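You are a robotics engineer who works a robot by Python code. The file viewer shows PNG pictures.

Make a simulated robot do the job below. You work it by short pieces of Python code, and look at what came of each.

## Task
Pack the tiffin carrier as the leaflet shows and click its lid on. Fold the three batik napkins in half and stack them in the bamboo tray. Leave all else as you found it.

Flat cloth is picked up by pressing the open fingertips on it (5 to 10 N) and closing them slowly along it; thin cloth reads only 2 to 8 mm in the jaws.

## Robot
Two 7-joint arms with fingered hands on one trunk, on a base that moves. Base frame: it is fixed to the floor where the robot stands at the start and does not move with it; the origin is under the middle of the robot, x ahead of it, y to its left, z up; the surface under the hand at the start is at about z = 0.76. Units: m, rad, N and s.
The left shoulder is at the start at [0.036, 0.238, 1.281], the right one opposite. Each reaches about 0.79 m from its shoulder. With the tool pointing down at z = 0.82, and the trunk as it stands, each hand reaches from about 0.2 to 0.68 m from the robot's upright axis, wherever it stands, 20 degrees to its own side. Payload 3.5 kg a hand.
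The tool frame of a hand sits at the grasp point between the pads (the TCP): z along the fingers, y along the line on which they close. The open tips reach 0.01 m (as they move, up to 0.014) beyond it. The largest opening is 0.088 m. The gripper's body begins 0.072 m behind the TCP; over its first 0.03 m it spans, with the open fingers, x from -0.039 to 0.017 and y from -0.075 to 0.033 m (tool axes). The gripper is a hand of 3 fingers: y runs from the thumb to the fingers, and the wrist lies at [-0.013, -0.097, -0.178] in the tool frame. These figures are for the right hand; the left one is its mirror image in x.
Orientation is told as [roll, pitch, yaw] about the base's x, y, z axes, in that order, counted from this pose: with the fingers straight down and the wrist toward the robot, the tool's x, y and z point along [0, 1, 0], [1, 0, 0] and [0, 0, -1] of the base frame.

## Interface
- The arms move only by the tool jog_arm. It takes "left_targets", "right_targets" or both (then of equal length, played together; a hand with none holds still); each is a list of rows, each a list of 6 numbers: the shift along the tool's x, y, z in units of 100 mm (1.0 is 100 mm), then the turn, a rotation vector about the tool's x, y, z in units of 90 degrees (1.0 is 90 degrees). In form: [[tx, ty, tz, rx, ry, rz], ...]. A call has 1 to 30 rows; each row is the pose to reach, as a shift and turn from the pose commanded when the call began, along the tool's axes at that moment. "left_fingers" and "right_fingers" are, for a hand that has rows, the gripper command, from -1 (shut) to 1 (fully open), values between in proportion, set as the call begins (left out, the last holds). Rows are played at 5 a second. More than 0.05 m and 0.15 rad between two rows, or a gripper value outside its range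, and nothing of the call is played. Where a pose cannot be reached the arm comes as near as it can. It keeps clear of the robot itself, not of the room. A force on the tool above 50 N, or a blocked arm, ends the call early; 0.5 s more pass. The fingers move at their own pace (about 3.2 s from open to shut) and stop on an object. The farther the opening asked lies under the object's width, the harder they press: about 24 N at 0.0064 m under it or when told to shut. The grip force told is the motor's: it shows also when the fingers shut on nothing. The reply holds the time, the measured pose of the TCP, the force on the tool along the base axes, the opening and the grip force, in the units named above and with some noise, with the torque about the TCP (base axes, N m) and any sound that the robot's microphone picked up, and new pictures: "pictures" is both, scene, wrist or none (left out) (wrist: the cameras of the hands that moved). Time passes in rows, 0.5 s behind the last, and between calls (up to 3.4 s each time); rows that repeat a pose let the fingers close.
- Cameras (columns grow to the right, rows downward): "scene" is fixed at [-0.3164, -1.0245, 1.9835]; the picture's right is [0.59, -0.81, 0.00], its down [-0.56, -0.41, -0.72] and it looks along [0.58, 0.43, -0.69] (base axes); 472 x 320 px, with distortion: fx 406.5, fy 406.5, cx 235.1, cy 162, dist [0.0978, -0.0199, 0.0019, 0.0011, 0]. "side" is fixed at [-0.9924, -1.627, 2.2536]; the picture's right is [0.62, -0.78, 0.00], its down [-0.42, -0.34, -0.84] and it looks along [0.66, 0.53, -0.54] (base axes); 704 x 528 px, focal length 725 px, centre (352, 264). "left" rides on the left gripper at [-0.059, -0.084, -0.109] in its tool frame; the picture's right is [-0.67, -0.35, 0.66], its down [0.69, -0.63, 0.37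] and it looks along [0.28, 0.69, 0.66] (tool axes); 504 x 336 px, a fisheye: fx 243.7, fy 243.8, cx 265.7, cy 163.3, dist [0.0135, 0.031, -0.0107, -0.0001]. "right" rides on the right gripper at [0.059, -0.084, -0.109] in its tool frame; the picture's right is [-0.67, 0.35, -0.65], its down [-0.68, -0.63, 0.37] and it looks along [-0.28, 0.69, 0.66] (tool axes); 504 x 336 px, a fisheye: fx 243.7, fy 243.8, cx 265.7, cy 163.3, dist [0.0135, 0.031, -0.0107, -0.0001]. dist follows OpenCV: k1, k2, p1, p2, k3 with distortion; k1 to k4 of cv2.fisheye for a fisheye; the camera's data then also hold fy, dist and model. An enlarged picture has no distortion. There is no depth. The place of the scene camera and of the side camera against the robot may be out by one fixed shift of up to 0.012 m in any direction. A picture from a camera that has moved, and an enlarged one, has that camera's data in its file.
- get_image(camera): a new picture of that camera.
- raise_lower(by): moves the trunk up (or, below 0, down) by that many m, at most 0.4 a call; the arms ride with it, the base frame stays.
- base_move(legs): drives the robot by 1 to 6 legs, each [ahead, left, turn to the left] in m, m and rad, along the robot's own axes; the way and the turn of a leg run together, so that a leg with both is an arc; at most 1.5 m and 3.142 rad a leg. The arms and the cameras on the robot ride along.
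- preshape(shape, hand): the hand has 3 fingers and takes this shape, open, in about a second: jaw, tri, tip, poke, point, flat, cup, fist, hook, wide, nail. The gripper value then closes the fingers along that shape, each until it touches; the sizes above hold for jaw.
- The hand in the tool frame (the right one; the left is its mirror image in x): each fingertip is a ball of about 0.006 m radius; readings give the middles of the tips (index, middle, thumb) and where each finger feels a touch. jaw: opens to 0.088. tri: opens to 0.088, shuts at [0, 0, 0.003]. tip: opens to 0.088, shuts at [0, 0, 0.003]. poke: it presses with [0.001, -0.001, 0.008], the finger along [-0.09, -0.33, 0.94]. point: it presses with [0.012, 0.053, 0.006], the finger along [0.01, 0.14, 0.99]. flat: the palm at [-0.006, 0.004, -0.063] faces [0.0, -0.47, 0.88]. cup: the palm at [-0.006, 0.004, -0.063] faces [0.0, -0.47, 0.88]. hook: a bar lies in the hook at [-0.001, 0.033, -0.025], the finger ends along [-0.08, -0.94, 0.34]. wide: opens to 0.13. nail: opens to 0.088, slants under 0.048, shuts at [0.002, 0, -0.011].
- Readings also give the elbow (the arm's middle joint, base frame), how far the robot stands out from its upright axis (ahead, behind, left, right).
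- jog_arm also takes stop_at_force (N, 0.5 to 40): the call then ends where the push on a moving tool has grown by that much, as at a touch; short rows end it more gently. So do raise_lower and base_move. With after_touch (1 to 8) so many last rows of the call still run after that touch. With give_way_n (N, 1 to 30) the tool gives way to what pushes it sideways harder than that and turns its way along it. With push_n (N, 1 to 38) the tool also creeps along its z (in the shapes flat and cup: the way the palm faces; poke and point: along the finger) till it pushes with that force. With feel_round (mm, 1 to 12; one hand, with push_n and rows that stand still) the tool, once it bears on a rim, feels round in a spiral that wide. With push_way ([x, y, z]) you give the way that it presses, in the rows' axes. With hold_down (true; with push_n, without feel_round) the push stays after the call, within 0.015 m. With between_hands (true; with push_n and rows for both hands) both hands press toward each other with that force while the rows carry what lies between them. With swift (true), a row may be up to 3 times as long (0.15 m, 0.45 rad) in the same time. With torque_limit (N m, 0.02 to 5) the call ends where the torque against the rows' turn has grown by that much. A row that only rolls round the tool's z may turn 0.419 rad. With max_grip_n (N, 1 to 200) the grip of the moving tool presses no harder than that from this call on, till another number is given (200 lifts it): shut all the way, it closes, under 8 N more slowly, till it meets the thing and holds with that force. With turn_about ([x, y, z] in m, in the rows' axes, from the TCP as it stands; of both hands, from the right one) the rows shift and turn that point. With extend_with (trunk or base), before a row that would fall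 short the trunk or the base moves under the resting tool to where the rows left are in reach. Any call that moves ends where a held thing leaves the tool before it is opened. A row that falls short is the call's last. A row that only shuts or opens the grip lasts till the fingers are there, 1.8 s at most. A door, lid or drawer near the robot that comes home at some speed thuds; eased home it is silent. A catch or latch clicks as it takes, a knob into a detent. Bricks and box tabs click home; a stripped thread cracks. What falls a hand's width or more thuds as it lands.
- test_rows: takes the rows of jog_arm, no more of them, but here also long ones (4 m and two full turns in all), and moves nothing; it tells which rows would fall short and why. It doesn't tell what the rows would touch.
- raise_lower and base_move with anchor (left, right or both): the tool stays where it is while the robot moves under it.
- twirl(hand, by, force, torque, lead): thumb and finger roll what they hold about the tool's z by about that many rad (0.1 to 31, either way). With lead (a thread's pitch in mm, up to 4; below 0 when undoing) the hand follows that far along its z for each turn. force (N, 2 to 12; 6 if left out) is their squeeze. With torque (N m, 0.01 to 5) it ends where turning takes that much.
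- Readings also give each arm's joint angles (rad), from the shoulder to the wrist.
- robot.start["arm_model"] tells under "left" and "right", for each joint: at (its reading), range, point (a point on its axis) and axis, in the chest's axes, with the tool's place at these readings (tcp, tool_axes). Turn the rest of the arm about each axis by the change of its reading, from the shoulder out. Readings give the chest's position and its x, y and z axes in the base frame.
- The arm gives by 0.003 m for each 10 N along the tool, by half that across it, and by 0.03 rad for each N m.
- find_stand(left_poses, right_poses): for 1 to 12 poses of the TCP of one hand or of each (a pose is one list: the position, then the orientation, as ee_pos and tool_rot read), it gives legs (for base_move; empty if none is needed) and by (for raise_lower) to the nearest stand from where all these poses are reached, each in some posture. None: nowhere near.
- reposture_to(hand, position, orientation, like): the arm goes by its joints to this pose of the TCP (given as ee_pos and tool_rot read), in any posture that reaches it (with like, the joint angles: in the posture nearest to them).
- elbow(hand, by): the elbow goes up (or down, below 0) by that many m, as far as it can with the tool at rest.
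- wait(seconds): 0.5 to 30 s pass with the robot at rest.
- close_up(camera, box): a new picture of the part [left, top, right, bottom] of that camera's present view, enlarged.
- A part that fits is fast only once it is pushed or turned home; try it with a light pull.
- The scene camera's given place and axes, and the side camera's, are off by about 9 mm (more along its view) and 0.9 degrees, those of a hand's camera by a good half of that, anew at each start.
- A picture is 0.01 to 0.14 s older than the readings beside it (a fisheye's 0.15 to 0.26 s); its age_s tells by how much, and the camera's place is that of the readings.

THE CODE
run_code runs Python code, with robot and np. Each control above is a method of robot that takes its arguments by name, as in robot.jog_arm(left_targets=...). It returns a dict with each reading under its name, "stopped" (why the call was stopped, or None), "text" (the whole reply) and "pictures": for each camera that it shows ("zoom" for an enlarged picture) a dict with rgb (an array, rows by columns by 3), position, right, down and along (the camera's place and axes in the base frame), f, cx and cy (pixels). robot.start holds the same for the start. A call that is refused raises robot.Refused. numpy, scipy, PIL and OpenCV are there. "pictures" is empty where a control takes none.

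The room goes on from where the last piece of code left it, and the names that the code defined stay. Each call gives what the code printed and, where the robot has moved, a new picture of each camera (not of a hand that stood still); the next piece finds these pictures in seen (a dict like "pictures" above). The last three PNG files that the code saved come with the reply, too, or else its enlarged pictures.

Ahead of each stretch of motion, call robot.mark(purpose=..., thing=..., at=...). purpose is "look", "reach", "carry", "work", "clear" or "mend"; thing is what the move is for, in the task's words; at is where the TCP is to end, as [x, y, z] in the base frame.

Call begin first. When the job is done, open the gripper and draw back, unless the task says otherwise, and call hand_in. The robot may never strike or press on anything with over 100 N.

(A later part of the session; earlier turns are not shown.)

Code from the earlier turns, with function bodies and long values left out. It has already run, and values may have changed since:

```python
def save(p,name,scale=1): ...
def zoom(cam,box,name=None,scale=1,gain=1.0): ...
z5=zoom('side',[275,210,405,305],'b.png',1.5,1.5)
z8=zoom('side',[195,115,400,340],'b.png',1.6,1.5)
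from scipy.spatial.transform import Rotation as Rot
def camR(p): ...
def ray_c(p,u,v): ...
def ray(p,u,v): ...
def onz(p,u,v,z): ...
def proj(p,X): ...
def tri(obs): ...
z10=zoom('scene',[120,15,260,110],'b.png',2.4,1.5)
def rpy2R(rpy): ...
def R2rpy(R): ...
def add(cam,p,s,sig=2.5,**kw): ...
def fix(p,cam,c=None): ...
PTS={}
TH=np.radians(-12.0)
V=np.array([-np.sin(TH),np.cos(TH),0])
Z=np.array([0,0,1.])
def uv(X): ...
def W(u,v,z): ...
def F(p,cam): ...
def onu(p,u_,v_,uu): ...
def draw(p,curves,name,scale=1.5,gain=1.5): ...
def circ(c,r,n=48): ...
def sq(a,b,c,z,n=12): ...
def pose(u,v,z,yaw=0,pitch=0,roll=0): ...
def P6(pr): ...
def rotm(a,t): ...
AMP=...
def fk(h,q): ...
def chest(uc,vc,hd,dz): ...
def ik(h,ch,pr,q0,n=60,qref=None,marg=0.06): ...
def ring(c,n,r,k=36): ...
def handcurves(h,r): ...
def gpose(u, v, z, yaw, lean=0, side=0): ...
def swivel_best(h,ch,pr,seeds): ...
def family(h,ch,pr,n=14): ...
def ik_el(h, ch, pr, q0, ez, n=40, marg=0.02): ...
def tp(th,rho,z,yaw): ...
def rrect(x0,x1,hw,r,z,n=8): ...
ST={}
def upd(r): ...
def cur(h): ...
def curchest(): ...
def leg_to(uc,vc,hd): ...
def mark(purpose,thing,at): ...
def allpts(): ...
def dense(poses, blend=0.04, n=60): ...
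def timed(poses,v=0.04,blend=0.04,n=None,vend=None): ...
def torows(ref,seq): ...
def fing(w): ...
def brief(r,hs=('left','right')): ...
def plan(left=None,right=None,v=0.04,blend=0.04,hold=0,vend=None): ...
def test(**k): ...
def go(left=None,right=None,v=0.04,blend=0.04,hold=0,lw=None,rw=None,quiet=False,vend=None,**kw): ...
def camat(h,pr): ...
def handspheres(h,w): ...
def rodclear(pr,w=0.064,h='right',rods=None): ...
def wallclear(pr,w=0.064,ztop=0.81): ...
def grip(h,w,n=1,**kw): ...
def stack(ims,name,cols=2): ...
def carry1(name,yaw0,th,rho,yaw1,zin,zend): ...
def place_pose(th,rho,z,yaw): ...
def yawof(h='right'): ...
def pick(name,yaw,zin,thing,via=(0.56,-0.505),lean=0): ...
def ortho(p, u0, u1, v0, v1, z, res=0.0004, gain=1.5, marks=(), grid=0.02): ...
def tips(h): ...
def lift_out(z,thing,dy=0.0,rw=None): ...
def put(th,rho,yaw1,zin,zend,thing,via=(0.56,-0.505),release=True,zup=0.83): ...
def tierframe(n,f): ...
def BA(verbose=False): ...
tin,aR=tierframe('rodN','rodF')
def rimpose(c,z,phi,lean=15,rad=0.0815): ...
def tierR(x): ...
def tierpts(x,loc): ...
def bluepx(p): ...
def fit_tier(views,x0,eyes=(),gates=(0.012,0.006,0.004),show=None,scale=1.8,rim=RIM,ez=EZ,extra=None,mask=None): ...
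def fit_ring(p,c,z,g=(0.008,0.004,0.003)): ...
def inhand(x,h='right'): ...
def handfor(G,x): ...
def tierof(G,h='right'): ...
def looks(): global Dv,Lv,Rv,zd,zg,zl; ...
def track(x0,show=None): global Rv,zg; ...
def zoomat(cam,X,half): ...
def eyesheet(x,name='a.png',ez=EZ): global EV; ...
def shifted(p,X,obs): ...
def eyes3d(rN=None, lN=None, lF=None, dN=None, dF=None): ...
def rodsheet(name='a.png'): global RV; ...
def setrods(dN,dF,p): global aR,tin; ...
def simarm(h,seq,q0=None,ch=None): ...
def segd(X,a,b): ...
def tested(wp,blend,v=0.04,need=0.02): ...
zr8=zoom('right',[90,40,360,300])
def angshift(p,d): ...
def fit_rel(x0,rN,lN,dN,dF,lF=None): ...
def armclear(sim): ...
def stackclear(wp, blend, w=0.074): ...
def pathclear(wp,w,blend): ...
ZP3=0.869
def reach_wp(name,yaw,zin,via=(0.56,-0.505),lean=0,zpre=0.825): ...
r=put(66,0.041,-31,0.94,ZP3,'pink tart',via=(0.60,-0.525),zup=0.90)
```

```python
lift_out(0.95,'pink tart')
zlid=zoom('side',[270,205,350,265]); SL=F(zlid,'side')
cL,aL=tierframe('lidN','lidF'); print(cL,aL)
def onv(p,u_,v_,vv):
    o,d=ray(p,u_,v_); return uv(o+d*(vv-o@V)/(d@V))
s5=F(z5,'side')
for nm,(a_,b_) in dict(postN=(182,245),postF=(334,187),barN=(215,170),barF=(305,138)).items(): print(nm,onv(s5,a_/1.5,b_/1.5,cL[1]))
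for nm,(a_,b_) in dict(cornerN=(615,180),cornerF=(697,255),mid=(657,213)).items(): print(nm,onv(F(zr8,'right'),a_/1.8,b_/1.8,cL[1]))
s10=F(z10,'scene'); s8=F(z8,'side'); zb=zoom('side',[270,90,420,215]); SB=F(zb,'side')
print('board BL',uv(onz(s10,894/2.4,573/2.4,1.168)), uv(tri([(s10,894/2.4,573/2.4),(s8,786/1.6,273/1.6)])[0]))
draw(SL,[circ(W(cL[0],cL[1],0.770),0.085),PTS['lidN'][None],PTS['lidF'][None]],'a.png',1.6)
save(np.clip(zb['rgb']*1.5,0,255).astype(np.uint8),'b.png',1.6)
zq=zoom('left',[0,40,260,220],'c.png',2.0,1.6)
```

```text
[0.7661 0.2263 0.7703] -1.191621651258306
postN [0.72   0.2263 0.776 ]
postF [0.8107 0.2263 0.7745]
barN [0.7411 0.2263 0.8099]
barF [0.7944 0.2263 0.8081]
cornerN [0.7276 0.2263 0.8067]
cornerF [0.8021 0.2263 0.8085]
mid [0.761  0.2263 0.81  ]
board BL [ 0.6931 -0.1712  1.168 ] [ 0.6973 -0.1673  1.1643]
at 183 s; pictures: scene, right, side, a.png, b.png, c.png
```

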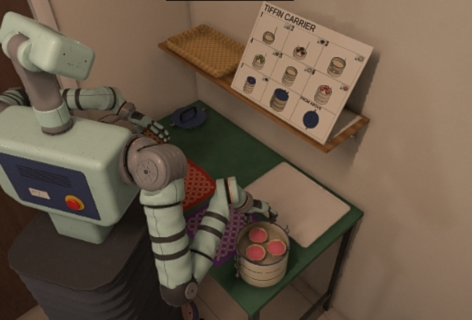

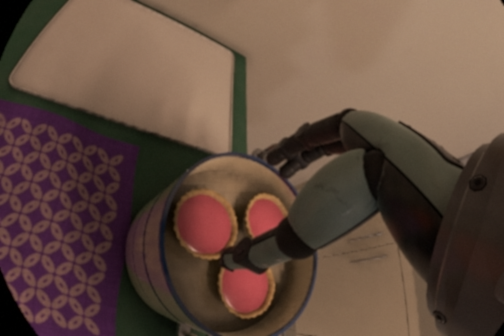

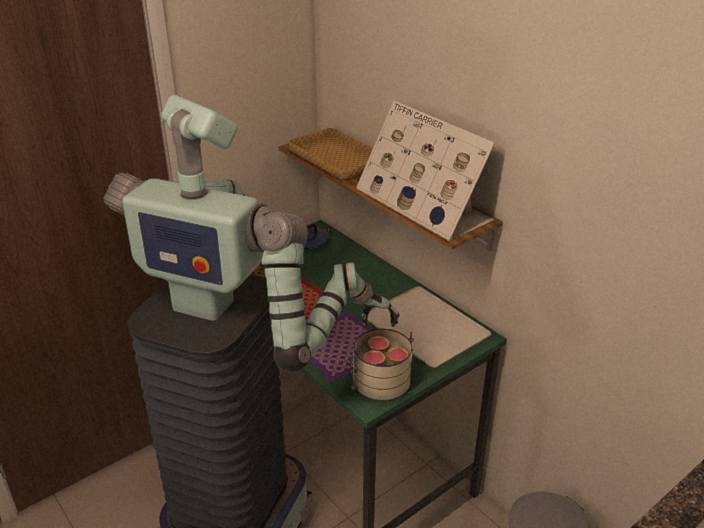

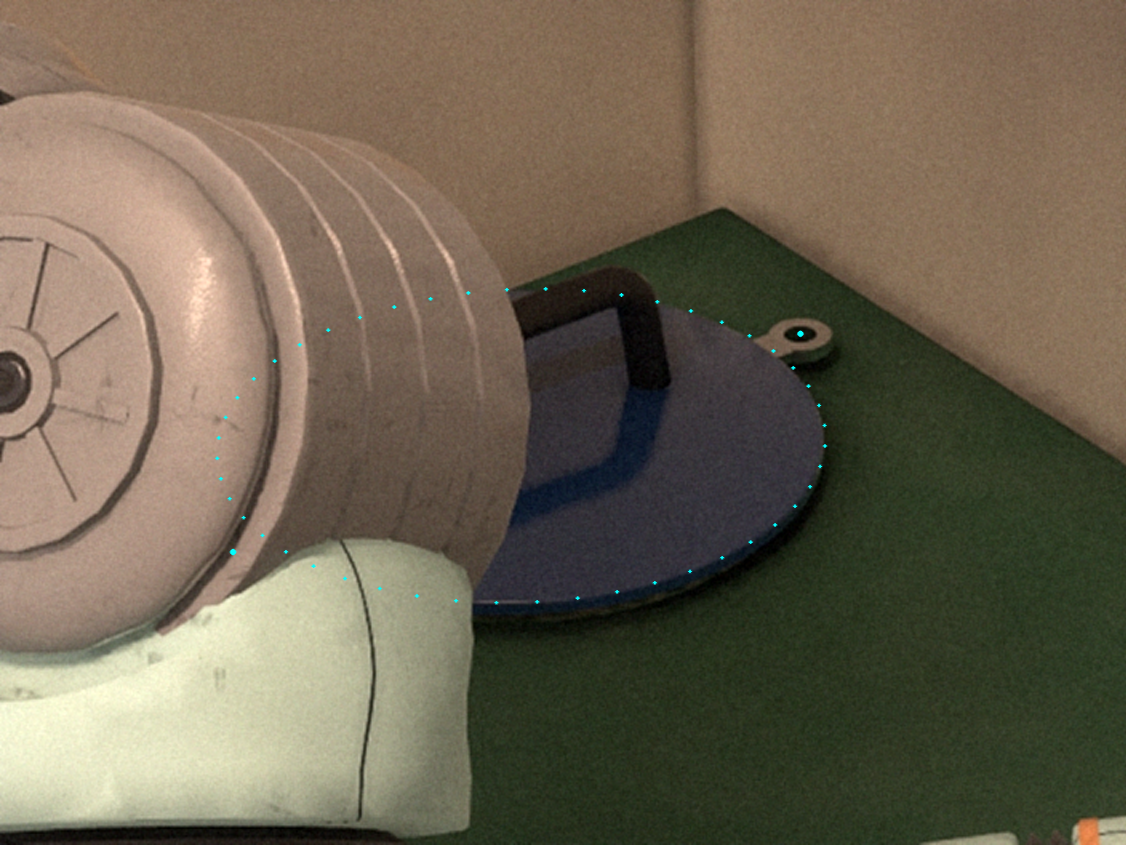

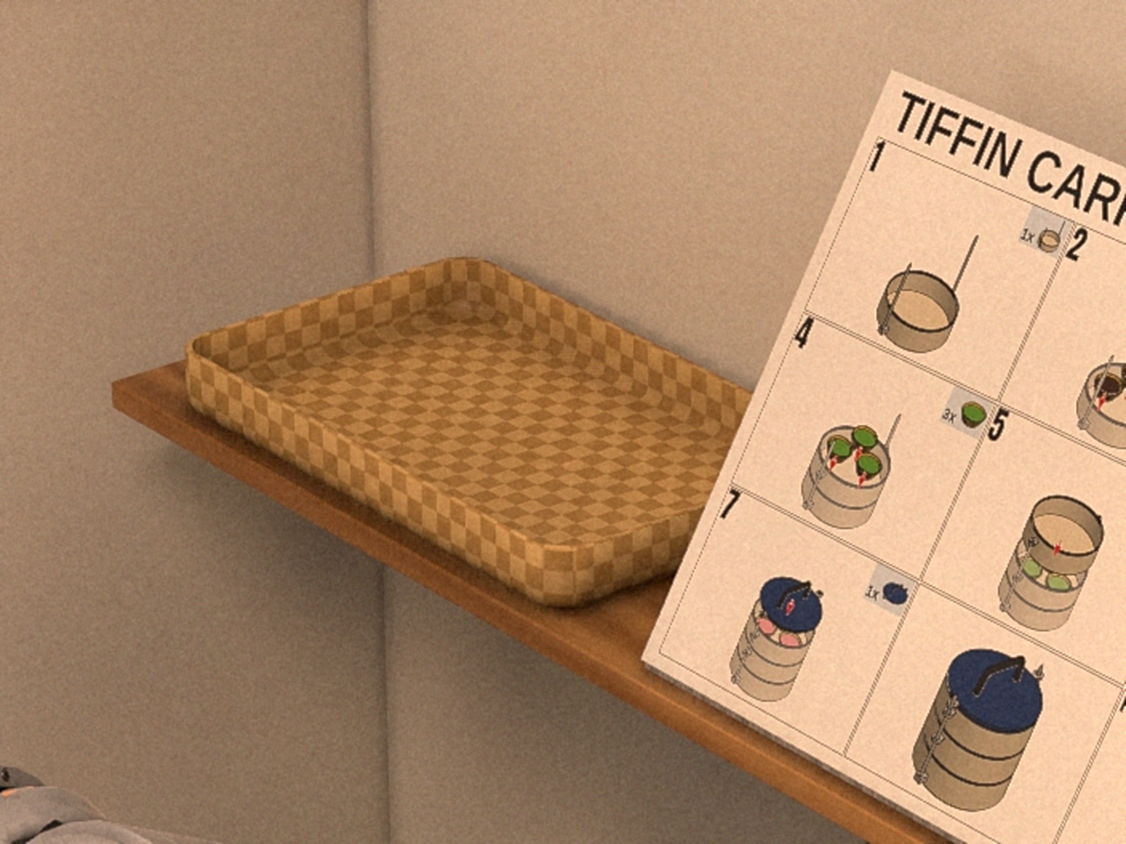

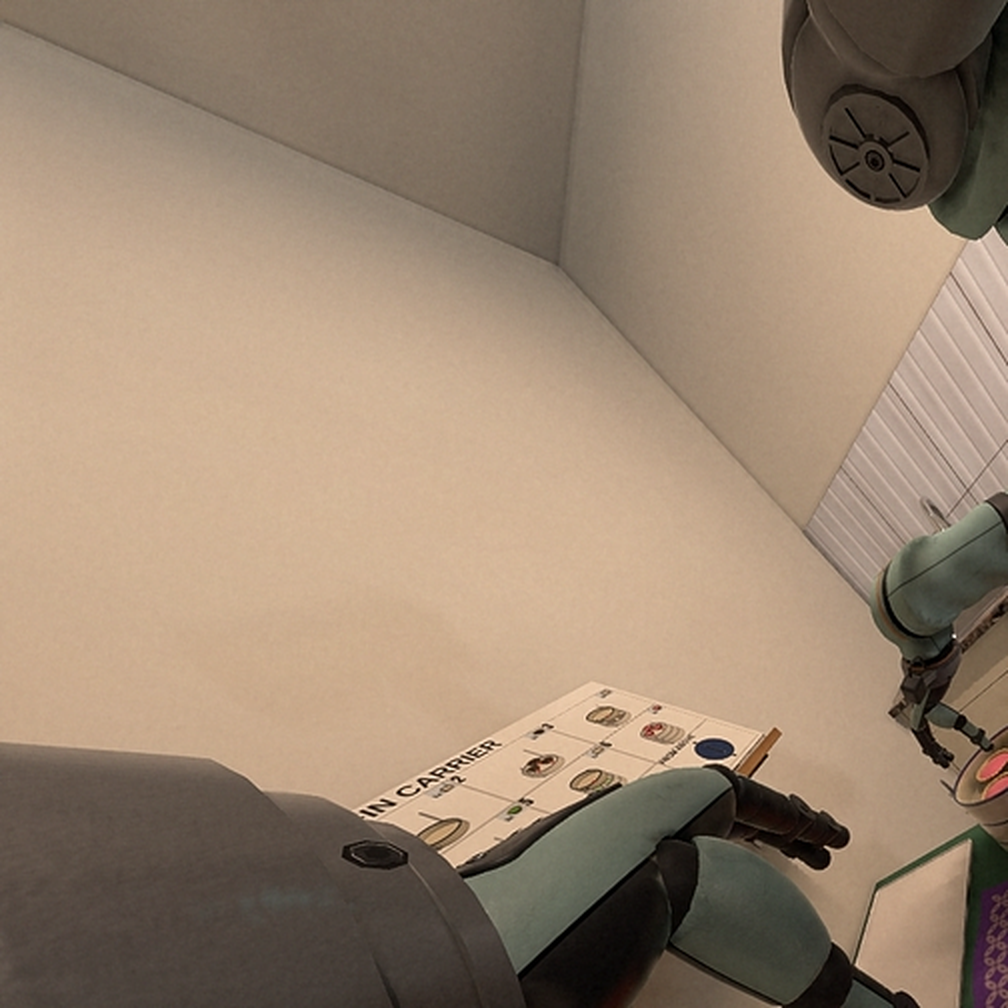

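```python
def boxd(X,lo,hi): d=np.maximum(np.maximum(np.array(lo)-X,X-np.array(hi)),0); return np.linalg.norm(d,axis=1)
def roomd(X):
    return {'lwall':0.333-X[:,1],'bwall':0.908-X[:,0],'shelf':boxd(X,[0.685,-0.61,1.138],[0.91,0.265,1.163]),'board':boxd(X,[0.69,-0.61,1.16],[0.91,-0.168,1.5]),
            'table':boxd(X,[0.30,-0.69,0.0],[0.91,0.315,0.76]),'tiffin':np.hypot(np.maximum(np.hypot(X[:,0]-tin[0],X[:,1]-tin[1])-0.1,0),np.maximum(X[:,2]-0.915,0))}
def armspheres(P):
    P=uv(P); s=[(*P[3],0.062)]
    for t in np.linspace(0,1,6): s+=[(*(P[1]*(1-t)+P[3]*t),0.06),(*(P[3]*(1-t)+P[5]*t),0.05)]
    return np.array(s)
def check(h,wp,ch=None,q0=None,start=None,blend=0.04,w=0.04,pr=True):
    seq=timed([start or cur(h)]+wp,0.02,blend); sim=simarm(h,seq,q0,ch); A={};Hd={}; hs=handspheres(h,w)
    for (q,P,ep,er),p in zip(sim,seq):
        s=armspheres(P)
        for k,d in roomd(s[:,:3]).items(): A[k]=min(A.get(k,9),float((d-s[:,3]).min()))
        for k,d in roomd(uv(p[0]+hs[:,:3]@p[1].T)).items(): Hd[k]=min(Hd.get(k,9),float((d-hs[:,3]).min()))
    Q=np.array([s[0] for s in sim]); m=AMP[h]; mg=np.minimum(Q-m['lo'],m['hi']-Q).min(0)
    if pr: print(h,'arm',{k:round(v,3) for k,v in A.items() if v<0.08},'hand',{k:round(v,3) for k,v in Hd.items() if v<0.05},'err',round(max(s[2] for s in sim),4),'margin %.2f(j%d)'%(mg.min(),mg.argmin()+1),'|q6|min %.2f'%np.abs(Q[:,5]).min(),'q',Q[-1].round(2),'elbow',uv(sim[-1][1][3]).round(2))
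    return Q[-1],A,Hd,max(s[2] for s in sim)
CHT={0.0:(-0.0215,0.033),-0.09:(0.0035,0.1046),-0.025:(-0.013,0.053),0.043:(-0.0243,0.0)}
print(ST['chest axes'],ST['chest position'],ST['robot x, y, heading'])
def chest2(uc,vc,hd,dz):
    fx=np.interp(dz,[-0.2,-0.09,-0.025,0,0.043],[0.03,0.005,-0.013,-0.0212,-0.024]); tl=np.interp(dz,[-0.2,-0.09,-0.025,0,0.043],[0.19,0.105,0.053,0.033,0.0])
    Rz=rotm(Z,TH+np.radians(hd)); return W(uc,vc,0)+Rz@np.array([fx,0,1.274+dz]),Rz@rotm(np.array([0,1.,0]),tl)
def ridden(h,ch,q=None):
    x,R,P,A=fk(h,ST[h+'_joint angles'] if q is None else q); return ch[0]+ch[1]@x,ch[1]@R
for st in ((0.088,-0.08,-25,-0.09),(0.088,-0.12,-30,-0.11),(0.085,-0.08,-35,-0.09),(0.085,-0.04,-35,-0.09)):
    ch=chest2(*st); print(st)
    for lean,side in ((-25,0),(-25,8),(-18,8)):
        wp=[gpose(0.62,0.08,0.92,-95,-5),gpose(cL[0],cL[1],0.86,-91,lean,side),gpose(cL[0],cL[1],0.808,-91,lean,side)]
        check('left',wp,ch,start=ridden('left',ch)); 
print(uv(wp[-1][0]+wp[-1][1]@[0.013,-0.097,-0.178]))
```

```text
[[0.9517, 0.3068, -0.0125], [-0.3068, 0.9518, 0.0003], [0.012, 0.0036, 0.9999]] [0.0007, -0.2898, 1.3173] [0.0237, -0.2844, 0.312]
(0.088, -0.08, -25, -0.09)
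left arm {'lwall': -0.072, 'bwall': 0.079, 'shelf': -0.008} hand {'shelf': 0.0, 'table': 0.027} err 0.0001 margin 0.39(j4) |q6|min 0.76 q [ 0.92  1.07 -0.97  0.6   2.2  -1.47 -1.14] elbow [0.51 0.24 1.1 ]
left arm {'lwall': -0.072, 'shelf': -0.006} hand {'shelf': 0.002, 'table': 0.027} err 0.0001 margin 0.39(j4) |q6|min 0.76 q [ 0.8   1.19 -0.93  0.88  2.1  -1.27 -1.15] elbow [0.49 0.28 1.11]
left arm {'lwall': -0.073, 'shelf': -0.004} hand {'lwall': 0.027, 'shelf': 0.004, 'table': 0.029} err 0.0001 margin 0.39(j4) |q6|min 0.76 q [ 0.77  1.18 -0.88  0.8   2.25 -1.29 -1.28] elbow [0.48 0.28 1.1 ]
(0.088, -0.12, -30, -0.11)
left arm {'lwall': -0.025, 'bwall': 0.079, 'shelf': -0.011} hand {'shelf': 0.001, 'table': 0.027} err 0.0001 margin 0.19(j5) |q6|min 0.76 q [ 0.72  1.29 -0.85  0.73  2.29 -1.48 -1.17] elbow [0.51 0.22 1.1 ]
left arm {'lwall': -0.025, 'shelf': -0.007} hand {'shelf': 0.002, 'table': 0.027} err 0.0001 margin 0.19(j5) |q6|min 0.76 q [ 0.59  1.4  -0.82  0.96  2.24 -1.25 -1.25] elbow [0.49 0.25 1.11]
left arm {'lwall': -0.026, 'shelf': -0.004} hand {'lwall': 0.027, 'shelf': 0.004, 'table': 0.029} err 0.0001 margin 0.18(j5) |q6|min 0.76 q [ 0.58  1.38 -0.8   0.87  2.42 -1.29 -1.38] elbow [0.49 0.25 1.11]
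(0.085, -0.08, -35, -0.09)
left arm {'lwall': -0.039, 'bwall': 0.079, 'shelf': -0.017} hand {'shelf': 0.0, 'table': 0.027} err 0.0001 margin 0.23(j5) |q6|min 0.75 q [ 0.6   1.34 -0.86  0.83  2.31 -1.35 -1.14] elbow [0.51 0.25 1.12]
left arm {'lwall': -0.039, 'shelf': -0.013} hand {'shelf': 0.002, 'table': 0.027} err 0.0001 margin 0.24(j5) |q6|min 0.75 q [ 0.49  1.43 -0.84  1.04  2.25 -1.12 -1.21] elbow [0.5  0.28 1.14]
left arm {'lwall': -0.04, 'shelf': -0.011} hand {'lwall': 0.027, 'shelf': 0.004, 'table': 0.029} err 0.0001 margin 0.22(j5) |q6|min 0.75 q [ 0.46  1.43 -0.83  0.96  2.45 -1.14 -1.37] elbow [0.5  0.28 1.13]
(0.085, -0.04, -35, -0.09)
left arm {'lwall': -0.074, 'bwall': 0.079, 'shelf': -0.016} hand {'shelf': 0.001, 'table': 0.027} err 0.0001 margin 0.30(j4) |q6|min 0.76 q [ 0.65  1.33 -0.91  0.93  2.26 -1.31 -1.03] elbow [0.52 0.29 1.12]
left arm {'lwall': -0.074, 'shelf': -0.013} hand {'shelf': 0.002, 'table': 0.027} err 0.0001 margin 0.30(j4) |q6|min 0.76 q [ 0.55  1.42 -0.89  1.12  2.16 -1.09 -1.08] elbow [0.51 0.31 1.14]
left arm {'lwall': -0.075, 'shelf': -0.01} hand {'lwall': 0.027, 'shelf': 0.004, 'table': 0.029} err 0.0001 margin 0.30(j4) |q6|min 0.76 q [ 0.51  1.42 -0.85  1.06  2.35 -1.09 -1.25] elbow [0.5  0.31 1.13]
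[0.7549 0.2638 1.0073]
at 183 s; pictures: none, as the robot has not moved
```

```python
def lidpose(c,z,yaw,lean): return gpose(c[0],c[1],z,yaw,lean)
for st in ((0.088,-0.21,-30,-0.15),(0.088,-0.18,-30,-0.12),(0.088,-0.22,-35,-0.12),(0.088,-0.18,-20,-0.15)):
    ch=chest2(*st); print(st)
    for lean in (0,10):
      for ez in (None,-0.12):
        s0=ridden('left',ch); q0=np.array(ST['left_joint angles'])
        if ez: q0=ik_el('left',ch,s0,q0,ch[0][2]+ez-0.1)[2]
        wp=[gpose(0.54,-0.12,0.90,-25,10),gpose(0.68,0.10,0.87,55,lean),lidpose(cL,0.85,89,lean),lidpose(cL,0.808,89,lean)]
        q,*_=check('left',wp,ch,q0,start=s0)
        wp2=[lidpose(cL,0.85,89,lean),gpose(0.67,0.08,0.88,50,lean),gpose(0.60,-0.2,0.94,-25,lean),gpose(0.52,-0.45,0.99,-85,lean),lidpose(tin,0.98,-100,lean),lidpose(tin,0.937,-100,lean)]
        check('left',wp2,ch,q,start=wp[-1])
```

```text
(0.088, -0.21, -30, -0.15)
left arm {'lwall': 0.029, 'shelf': 0.05} hand {'table': 0.038} err 0.0836 margin 0.01(j4) |q6|min 0.68 q [ 0.36  1.24 -0.17  1.1   1.29 -1.97  2.46] elbow [0.47 0.17 1.03]
left arm {'lwall': 0.041, 'shelf': 0.046} hand {'table': 0.046, 'tiffin': 0.012} err 0.0 margin 0.12(j4) |q6|min 1.65 q [ 1.28  0.1  -0.66  1.34  1.44 -1.65  0.4 ] elbow [ 0.48 -0.22  1.01]
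left arm {'lwall': 0.044, 'shelf': 0.05} hand {'table': 0.038} err 0.0782 margin 0.01(j4) |q6|min 1.02 q [ 0.35  1.13  0.03  1.1   1.14 -2.06  2.41] elbow [0.47 0.16 1.  ]
left arm {'lwall': 0.057, 'shelf': 0.046} hand {'table': 0.046, 'tiffin': 0.012} err 0.0002 margin 0.12(j4) |q6|min 1.76 q [ 1.23  0.02 -0.54  1.33  1.37 -1.76  0.38] elbow [ 0.46 -0.23  0.99]
left arm {'lwall': 0.031, 'shelf': 0.071} hand {'table': 0.035} err 0.0836 margin 0.01(j4) |q6|min 0.68 q [ 0.39  1.16 -0.15  1.13  1.1  -2.11  2.55] elbow [0.47 0.16 1.  ]
left arm {'lwall': 0.051, 'shelf': 0.067} hand {'table': 0.042, 'tiffin': 0.009} err 0.0 margin 0.02(j4) |q6|min 1.41 q [ 1.2   0.2  -0.7   1.47  1.38 -1.41  0.33] elbow [ 0.49 -0.19  0.99]
left arm {'lwall': 0.047, 'shelf': 0.071} hand {'table': 0.035} err 0.0782 margin 0.01(j4) |q6|min 1.02 q [ 0.38  1.03  0.06  1.13  0.91 -2.16  2.45] elbow [0.47 0.14 0.98]
left arm {'shelf': 0.067} hand {'table': 0.042, 'tiffin': 0.009} err 0.0 margin 0.03(j4) |q6|min 1.50 q [ 1.15  0.13 -0.61  1.47  1.34 -1.5   0.31] elbow [ 0.48 -0.2   0.97]
(0.088, -0.18, -30, -0.12)
left arm {'lwall': 0.046, 'shelf': 0.05} hand {'table': 0.038} err 0.0484 margin 0.01(j4) |q6|min 0.68 q [ 0.41  0.96  0.11  1.07  0.93 -2.09  2.39] elbow [0.47 0.16 0.99]
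left arm {'shelf': 0.046} hand {'table': 0.046, 'tiffin': 0.012} err 0.0002 margin 0.20(j4) |q6|min 1.59 q [ 1.24 -0.07 -0.53  1.09  1.26 -1.59  0.2 ] elbow [ 0.44 -0.22  1.03]
left arm {'lwall': 0.075, 'shelf': 0.05, 'table': 0.073} hand {'table': 0.038} err 0.0437 margin 0.01(j4) |q6|min 1.06 q [ 0.45  0.8   0.38  1.07  0.64 -2.11  2.22] elbow [0.46 0.13 0.97]
left arm {'shelf': 0.046, 'table': 0.064} hand {'table': 0.046, 'tiffin': 0.012} err 0.0002 margin 0.20(j4) |q6|min 1.67 q [ 1.2  -0.15 -0.39  1.09  1.16 -1.67  0.16] elbow [ 0.42 -0.23  1.02]
left arm {'lwall': 0.046, 'shelf': 0.071} hand {'table': 0.035} err 0.0484 margin 0.01(j4) |q6|min 0.68 q [ 0.44  0.85  0.15  1.07  0.67 -2.14  2.39] elbow [0.47 0.13 0.97]
left arm {'shelf': 0.067} hand {'table': 0.042, 'tiffin': 0.009} err 0.0002 margin 0.11(j4) |q6|min 1.33 q [ 1.18  0.06 -0.65  1.25  1.29 -1.33  0.16] elbow [ 0.46 -0.19  1.01]
left arm {'lwall': 0.075, 'shelf': 0.071, 'table': 0.066} hand {'table': 0.035} err 0.0437 margin 0.01(j4) |q6|min 1.06 q [ 0.48  0.72  0.38  1.07  0.38 -2.1   2.22] elbow [0.46 0.11 0.95]
left arm {'shelf': 0.067, 'table': 0.062} hand {'table': 0.042, 'tiffin': 0.009} err 0.0002 margin 0.12(j4) |q6|min 1.43 q [ 1.12 -0.02 -0.53  1.24  1.22 -1.43  0.12] elbow [ 0.44 -0.2   1.  ]
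(0.088, -0.22, -35, -0.12)
left arm {'lwall': 0.04, 'shelf': 0.05} hand {'table': 0.038} err 0.0797 margin 0.01(j4) |q6|min 0.67 q [ 0.18  1.18  0.02  1.03  1.15 -1.87  2.36] elbow [0.47 0.15 1.04]
left arm {'lwall': 0.056, 'shelf': 0.046} hand {'table': 0.046, 'tiffin': 0.012} err 0.0 margin 0.09(j4) |q6|min 1.60 q [ 1.15  0.24 -0.7   1.46  1.41 -1.6   0.43] elbow [ 0.5  -0.22  1.02]
left arm {'lwall': 0.061, 'shelf': 0.05} hand {'table': 0.038} err 0.0758 margin 0.01(j4) |q6|min 1.04 q [ 0.21  1.03  0.28  1.03  0.92 -1.96  2.26] elbow [0.46 0.13 1.  ]
left arm {'shelf': 0.046} hand {'table': 0.046, 'tiffin': 0.012} err 0.0002 margin 0.10(j4) |q6|min 1.74 q [ 1.08  0.13 -0.54  1.46  1.34 -1.74  0.4 ] elbow [ 0.47 -0.23  0.99]
left arm {'lwall': 0.041, 'shelf': 0.071} hand {'table': 0.035} err 0.0797 margin 0.01(j4) |q6|min 0.67 q [ 0.22  1.07  0.09  1.06  0.9  -1.99  2.42] elbow [0.47 0.13 1.01]
left arm {'lwall': 0.073, 'shelf': 0.067} hand {'table': 0.042, 'tiffin': 0.009} err 0.0005 margin 0.01(j4) |q6|min 1.34 q [ 1.08  0.33 -0.73  1.58  1.34 -1.34  0.35] elbow [ 0.51 -0.19  1.  ]
left arm {'lwall': 0.062, 'shelf': 0.071} hand {'table': 0.035} err 0.0758 margin 0.01(j4) |q6|min 1.04 q [ 0.26  0.92  0.34  1.06  0.63 -2.02  2.27] elbow [0.46 0.11 0.98]
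left arm {'shelf': 0.067} hand {'table': 0.042, 'tiffin': 0.009} err 0.0003 margin 0.01(j4) |q6|min 1.47 q [ 1.01  0.23 -0.61  1.57  1.3  -1.47  0.32] elbow [ 0.49 -0.2   0.98]
(0.088, -0.18, -20, -0.15)
left arm {'lwall': 0.027, 'shelf': 0.05} hand {'table': 0.038} err 0.025 margin 0.01(j4) |q6|min 0.69 q [ 0.76  1.01 -0.38  1.    1.17 -2.09  2.49] elbow [0.47 0.18 1.01]
left arm {'lwall': 0.038, 'shelf': 0.046} hand {'table': 0.046, 'tiffin': 0.012} err 0.0002 margin 0.17(j2) |q6|min 1.49 q [ 1.5  -0.23 -0.57  0.81  1.36 -1.49  0.07] elbow [ 0.42 -0.22  1.05]
left arm {'lwall': 0.068, 'shelf': 0.05} hand {'table': 0.038} err 0.0205 margin 0.01(j4) |q6|min 1.04 q [ 0.72  0.88 -0.09  0.99  0.93 -2.16  2.39] elbow [0.47 0.16 0.98]
left arm {'shelf': 0.046} hand {'table': 0.046, 'tiffin': 0.012} err 0.0032 margin 0.01(j6) |q6|min 1.55 q [ 1.47 -0.29 -0.44  0.81  1.25 -1.55  0.05] elbow [ 0.41 -0.22  1.05]
left arm {'lwall': 0.036, 'shelf': 0.071} hand {'table': 0.035} err 0.025 margin 0.01(j4) |q6|min 0.69 q [ 0.76  0.94 -0.36  1.    0.99 -2.18  2.56] elbow [0.47 0.16 0.99]
left arm {'lwall': 0.064, 'shelf': 0.067} hand {'table': 0.042, 'tiffin': 0.009} err 0.0001 margin 0.17(j6) |q6|min 1.27 q [ 1.4  -0.11 -0.71  1.02  1.41 -1.27  0.06] elbow [ 0.44 -0.19  1.03]
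left arm {'lwall': 0.068, 'shelf': 0.071, 'table': 0.067} hand {'table': 0.035} err 0.0205 margin 0.01(j4) |q6|min 1.04 q [ 0.73  0.79 -0.05  1.    0.68 -2.2   2.4 ] elbow [0.47 0.14 0.96]
left arm {'shelf': 0.067, 'table': 0.063} hand {'table': 0.042, 'tiffin': 0.009} err 0.0002 margin 0.18(j6) |q6|min 1.35 q [ 1.36 -0.16 -0.61  1.02  1.33 -1.35  0.04] elbow [ 0.43 -0.19  1.02]
at 183 s; pictures: none, as the robot has not moved
```

```python
st=(0.088,-0.19,-27,-0.12); ch=chest2(*st); lean=8
for t in np.linspace(0,1,6):
    c=chest2(0.0824*(1-t)+st[0]*t,-0.2731*(1-t)+st[1]*t,29.9*(1-t)+st[2]*t,0.043); o=[]
    for h in('left','right'):
        x,R,P,A=fk(h,ST[h+'_joint angles']); P=P@c[1].T+c[0]; s=armspheres(P); hs=handspheres(h,0.088); X=uv(c[0]+c[1]@x+hs[:,:3]@(c[1]@R).T)
        s=np.vstack([s,np.c_[X,hs[:,3]]]); o.append({k:round(float((d-s[:,3]).min()),3) for k,d in roomd(s[:,:3]).items() if (d-s[:,3]).min()<0.1})
    print(round(t,1),o)
s0=ridden('left',ch); print(uv(s0[0]),uv(ridden('right',ch)[0]))
WPA=lambda:[gpose(0.58,-0.33,0.90,-65,12),gpose(0.69,-0.04,0.875,15,lean),lidpose(cL,0.855,89,lean),lidpose(cL,0.808,89,lean)]
q,*_=check('left',WPA(),ch,start=s0,blend=[0.08,0.08,0.02])
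wp2=[lidpose(cL+[-0.005,-0.02,0],0.85,87,lean),gpose(0.71,0.05,0.87,40,lean),gpose(0.67,-0.2,0.90,-25,lean),gpose(0.57,-0.42,0.99,-80,lean),lidpose(tin,0.985,-100,lean),lidpose(tin,0.937,-100,lean)]
check('left',wp2,ch,q,start=WPA()[-1]);
```

```text
0.0 [{'lwall': 0.072}, {'tiffin': 0.03}]
0.2 [{'lwall': 0.069}, {'tiffin': 0.03}]
0.4 [{'lwall': 0.083}, {'tiffin': 0.038}]
0.6 [{}, {}]
0.8 [{}, {}]
1.0 [{}, {}]
[ 0.3653 -0.3674  0.8788] [ 0.0645 -0.6625  0.7653]
left arm {'lwall': 0.059, 'shelf': 0.062} hand {'table': 0.035} err 0.0001 margin 0.31(j4) |q6|min 0.71 q [ 0.57  1.1  -0.43  1.01  1.13 -2.    2.57] elbow [0.48 0.16 1.03]
left arm {'lwall': 0.058, 'shelf': 0.066} hand {'table': 0.042, 'tiffin': 0.009} err 0.0002 margin 0.33(j7) |q6|min 1.17 q [ 1.33  0.14 -0.91  1.21  1.45 -1.17  0.19] elbow [ 0.48 -0.18  1.06]
at 183 s; pictures: none, as the robot has not moved
```

```python
mark('reach','lid',W(cL[0],cL[1],0.808))
r=upd(robot.base_move(legs=[leg_to(0.086,-0.19,-27)])); brief(r)
x,y,t=ST['robot x, y, heading']; print(uv([x,y,0]),np.degrees(t-TH))
assert not r['stopped']
r=upd(robot.raise_lower(by=-0.16)); brief(r); print(ST['chest position'],ST['chest axes'],ST['trunk travel left (down, up)'])
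q,*_=check('left',WPA(),blend=[0.08,0.08,0.02])
check('left',wp2,None,q,start=WPA()[-1])
test(left=WPA(),blend=[0.08,0.08,0.02],v=0.043)
```

```text
t 186.6 stopped: None
  left [ 0.3527 -0.3731  1.0787] yaw,lean,side [-122.5   24.3   -0.3] F [0.2 2.5 0.7] T [-0.13 -0.04  0.19] open 0.0876 grip 0.1 elbow [0.5  0.04 1.19] q [ 0.87  0.77 -1.07  2.04  1.78 -0.76 -0.34]
  right [ 0.0548 -0.6644  0.9491] yaw,lean,side [-89.9   0.1   0.1] F [ 1.8 -0.3  0.5] T [ 0.03  0.36 -0.22] open 0.0694 grip 0.0 elbow [-0.19 -0.4   1.06] q [-0.56  0.28  0.23  2.41  0.46 -1.81  1.49]
[ 0.0844 -0.1853  0.    ] -28.622707674775363
t 189.1 stopped: None
  left [ 0.353  -0.372   0.9197] yaw,lean,side [-122.5   24.2   -0.3] F [-0.7  1.7 -1.7] T [-0.22 -0.05  0.16] open 0.0876 grip 0.2 elbow [0.54 0.03 1.04] q [ 0.99  0.85 -1.1   2.19  1.6  -0.69 -0.14]
  right [ 0.0545 -0.6637  0.7905] yaw,lean,side [-89.9   0.3   0.2] F [1.1 0.  0.4] T [ 0.05  0.14 -0.06] open 0.0694 grip 0.1 elbow [-0.19 -0.4   0.93] q [-0.6   0.29  0.27  2.49  0.47 -1.72  1.5 ]
[0.0547, -0.2084, 1.1553] [[0.7499, -0.6482, -0.1324], [0.654, 0.7565, 0.0003], [0.0999, -0.0868, 0.9912]] [-0.231, 0.223]
left arm {'lwall': 0.057, 'shelf': 0.059} hand {'table': 0.035} err 0.0001 margin 0.29(j4) |q6|min 0.69 q [ 0.54  1.16 -0.48  1.03  1.2  -1.97  2.6 ] elbow [0.48 0.17 1.05]
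left arm {'lwall': 0.055, 'shelf': 0.063} hand {'table': 0.042, 'tiffin': 0.009} err 0.0002 margin 0.29(j7) |q6|min 1.16 q [ 1.33  0.18 -0.92  1.23  1.45 -1.16  0.21] elbow [ 0.49 -0.18  1.06]
Traceback (most recent call last):
  File "code79", line 9, in <module>
    test(left=WPA(),blend=[0.08,0.08,0.02],v=0.043)
    ~~~~^^^^^^^^^^^^^^^^^^^^^^^^^^^^^^^^^^^^^^^^^^^
  File "code17", line 56, in test
    a=plan(**k); print(len(next(iter(a.values()))),'rows;',robot.test_rows(**a)['text'])
                                                           ~~~~~~~~~~~~~~~^^^^^
Refused: the rows must be a list of 1 to 30 entries
at 189 s; pictures: scene, right, left, side
```

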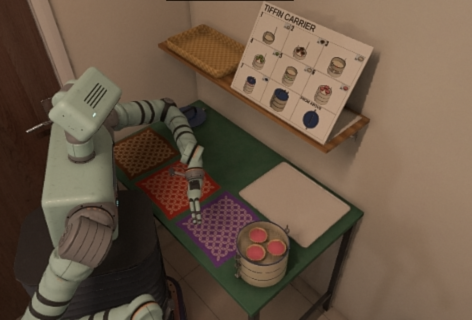

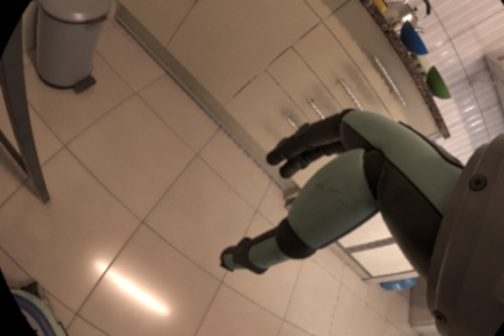

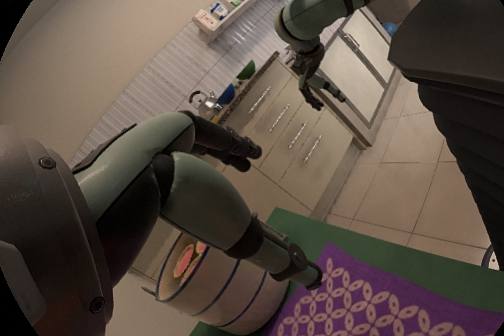

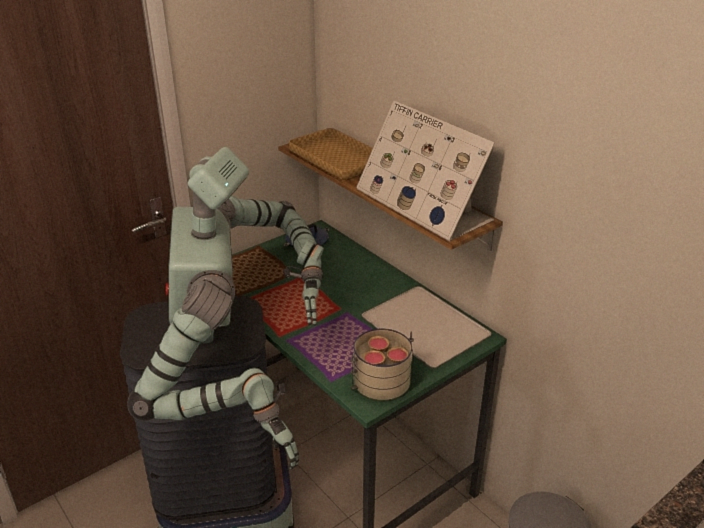

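```python
wp=WPA()[:3]; wp[2]=lidpose(cL,0.85,89,lean)
for v_ in (0.043,0.044): print(len(plan(left=wp,blend=0.08,v=v_,vend=0.012)['left_targets']))
a_=plan(left=wp,blend=0.08,v=0.044,vend=0.012); rows=np.array(a_['left_targets'])
check('left',wp,blend=0.08)
print(robot.test_rows(**a_)['text'])
```

```text
30
29
left arm {'lwall': 0.057, 'shelf': 0.062} hand {} err 0.0001 margin 0.29(j4) |q6|min 0.69 q [ 0.53  1.24 -0.43  1.13  1.3  -2.1   2.65] elbow [0.48 0.18 1.06]
left hand would fall short: row 24 (row 24: the arm is stretched; short by 0.02 m and 3.648 rad; another posture of the arm reaches the last pose; with extend_with the robot looks for a place from which the rows are in reach)
left fingertips at the last pose, as now bent (base frame): [[0.812, 0.107, 0.852], [0.799, 0.112, 0.851], [0.785, 0.013, 0.84]]
at 189 s; pictures: scene, side
```

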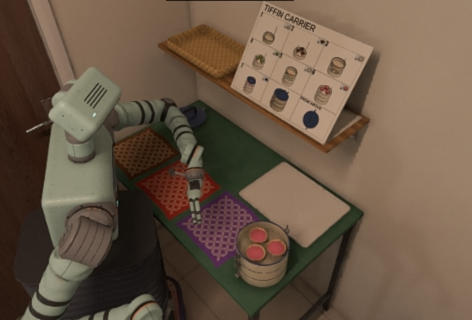

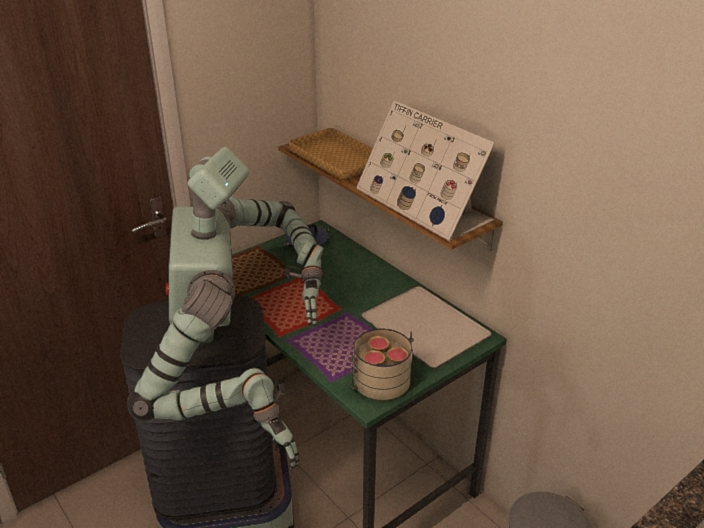

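```python
def torows(ref,seq):
    p0,Rr=ref; out=[]; prev=np.zeros(3)
    for p,R in seq:
        rv=Rot.from_matrix(Rr.T@R).as_rotvec(); n=np.linalg.norm(rv)
        if n>1e-6:
            alt=rv*(1-2*np.pi/n)
            if np.linalg.norm(alt-prev)<np.linalg.norm(rv-prev): rv=alt
        prev=rv; out.append([float(a) for a in np.concatenate([Rr.T@(p-p0)*10,rv/(np.pi/2)])])
    return out
a_=plan(left=wp,blend=0.08,v=0.043,vend=0.012); t=robot.test_rows(**a_)['text']; print(t)
print(np.linalg.norm(np.diff(np.array(a_['left_targets'])[:,3:],axis=0),axis=1).max()*np.pi/2)
assert t.startswith('every row')
r=go(left=wp,blend=0.08,v=0.043,vend=0.012,lw=0.04)
zl5=zoom('left',[120,60,420,336]); L5=F(zl5,'left')
bar=np.array([W(u_,cL[1]-(u_-cL[0])*0.021,0.808) for u_ in np.linspace(0.729,0.803,10)])
draw(L5,[circ(W(cL[0],cL[1],0.771),0.085),PTS['lidN'][None],PTS['lidF'][None],bar],'a.png',2.0)
```

```text
every row is in reach
left fingertips at the last pose, as now bent (base frame): [[0.812, 0.107, 0.852], [0.799, 0.112, 0.851], [0.785, 0.013, 0.84]]
0.1420872243393645
t 196.0 stopped: None
  left [0.7668 0.2257 0.8471] yaw,lean,side [89.   7.7  0.2] F [-0.8  1.4  0.5] T [-0.16  0.01 -0.06] open 0.0389 grip 0.0 elbow [0.48 0.18 1.06] q [ 0.52  1.23 -0.41  1.13  1.3  -2.1   2.64]
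  > left joints allow a turn about the tool's z of: [1.571, -0.698]
at 196 s; pictures: scene, left, side, a.png
```

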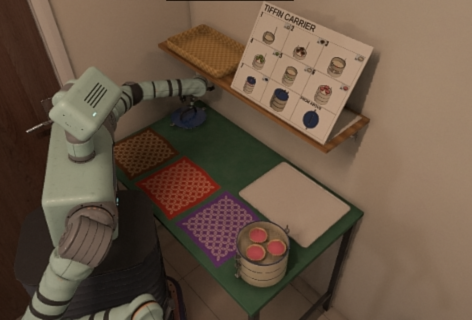

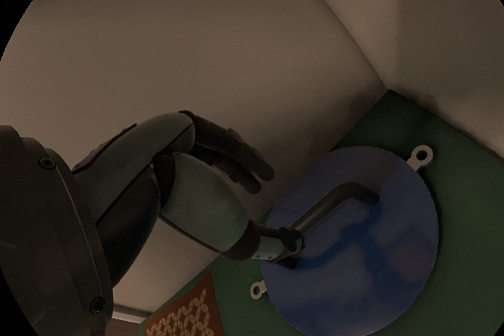

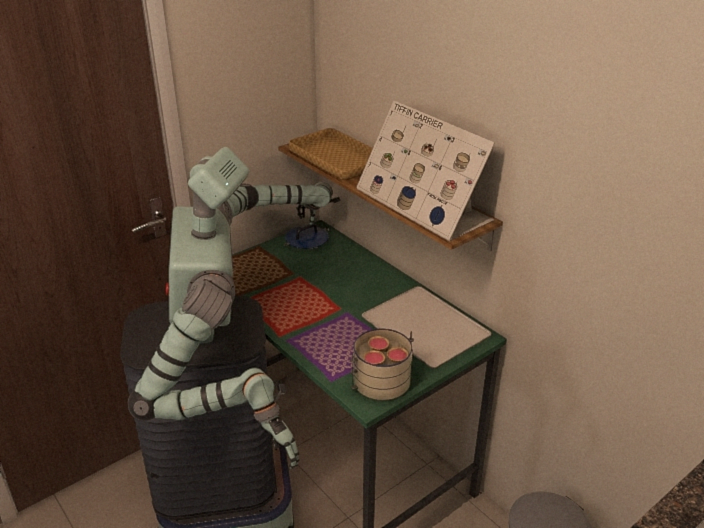

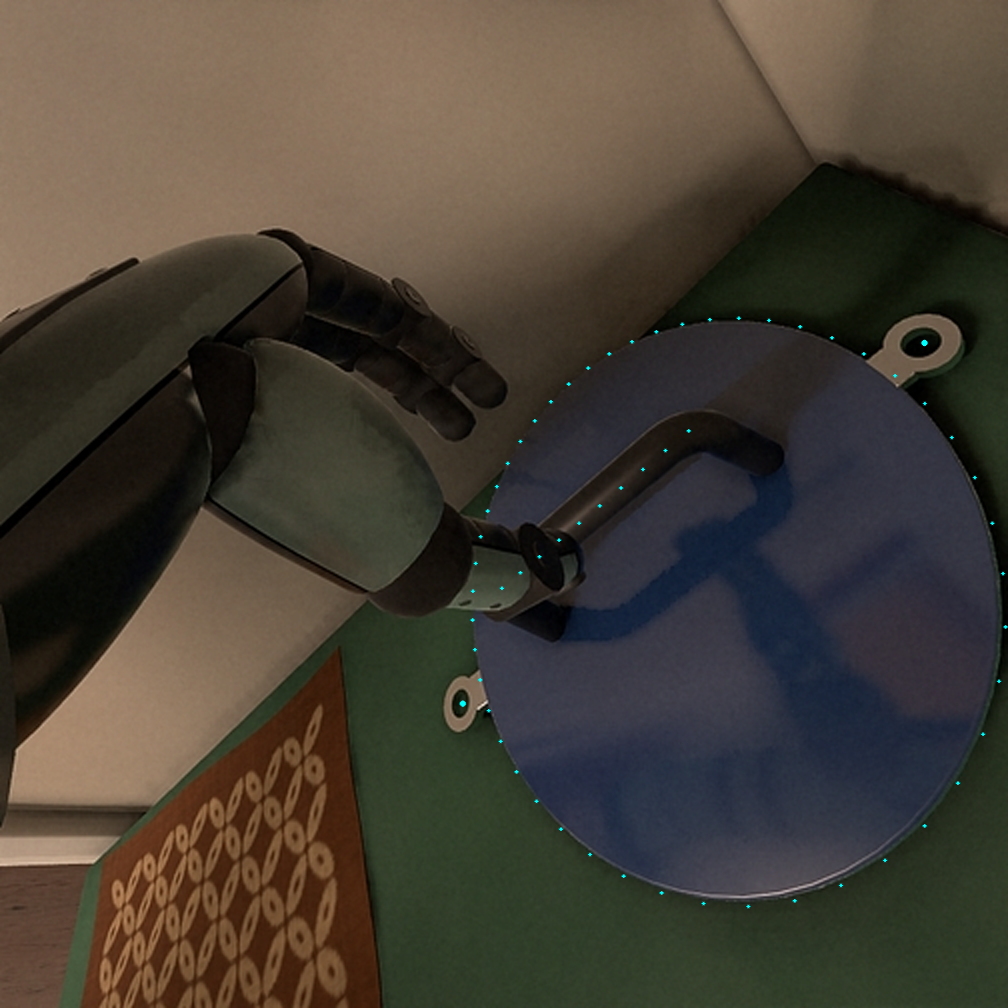

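```python
r=go(left=[lidpose(cL+[0.0005,0,0],0.809,89+0,lean)],v=0.02)
r=grip('left',0,2,max_grip_n=200); print(r['left_fingertips'])
zl6=zoom('left',[200,100,480,336],'a.png',2.0,1.8)
```

```text
t 197.1 stopped: None
  left [0.766  0.2262 0.8095] yaw,lean,side [89.1  8.1 -0.1] F [-0.1 -0.8  1. ] T [ 0.03  0.09 -0.04] open 0.0389 grip 0.0 elbow [0.48 0.17 1.04] q [ 0.52  1.17 -0.45  1.05  1.2  -1.99  2.6 ]
  > left joints allow a turn about the tool's z of: [1.571, -0.524]
t 199.4 stopped: None
  left [0.766  0.2262 0.8093] yaw,lean,side [89.1  8.  -0.1] F [ 0.7 -0.7  1.1] T [0.06 0.19 0.02] open 0.006 grip 24.1 elbow [0.48 0.17 1.04] q [ 0.52  1.17 -0.45  1.05  1.2  -1.99  2.61]
  > left_mean force: [-0.01, -0.57, 1.1]
  > left_touch: [[-0.005, 0.0054, 0.0018], [0.0074, 0.0061, 0.0007], [-0.0008, -0.0052, 0.0011]]
  > right_mean force: [1.0, 0.98, -0.42]
  > left joints allow a turn about the tool's z of: [1.571, -0.524]
[[-0.0047, 0.0089, 0.0031], [0.0092, 0.0091, 0.0039], [-0.001, -0.0083, 0.0023]]
at 199 s; pictures: scene, left, side, a.png
```

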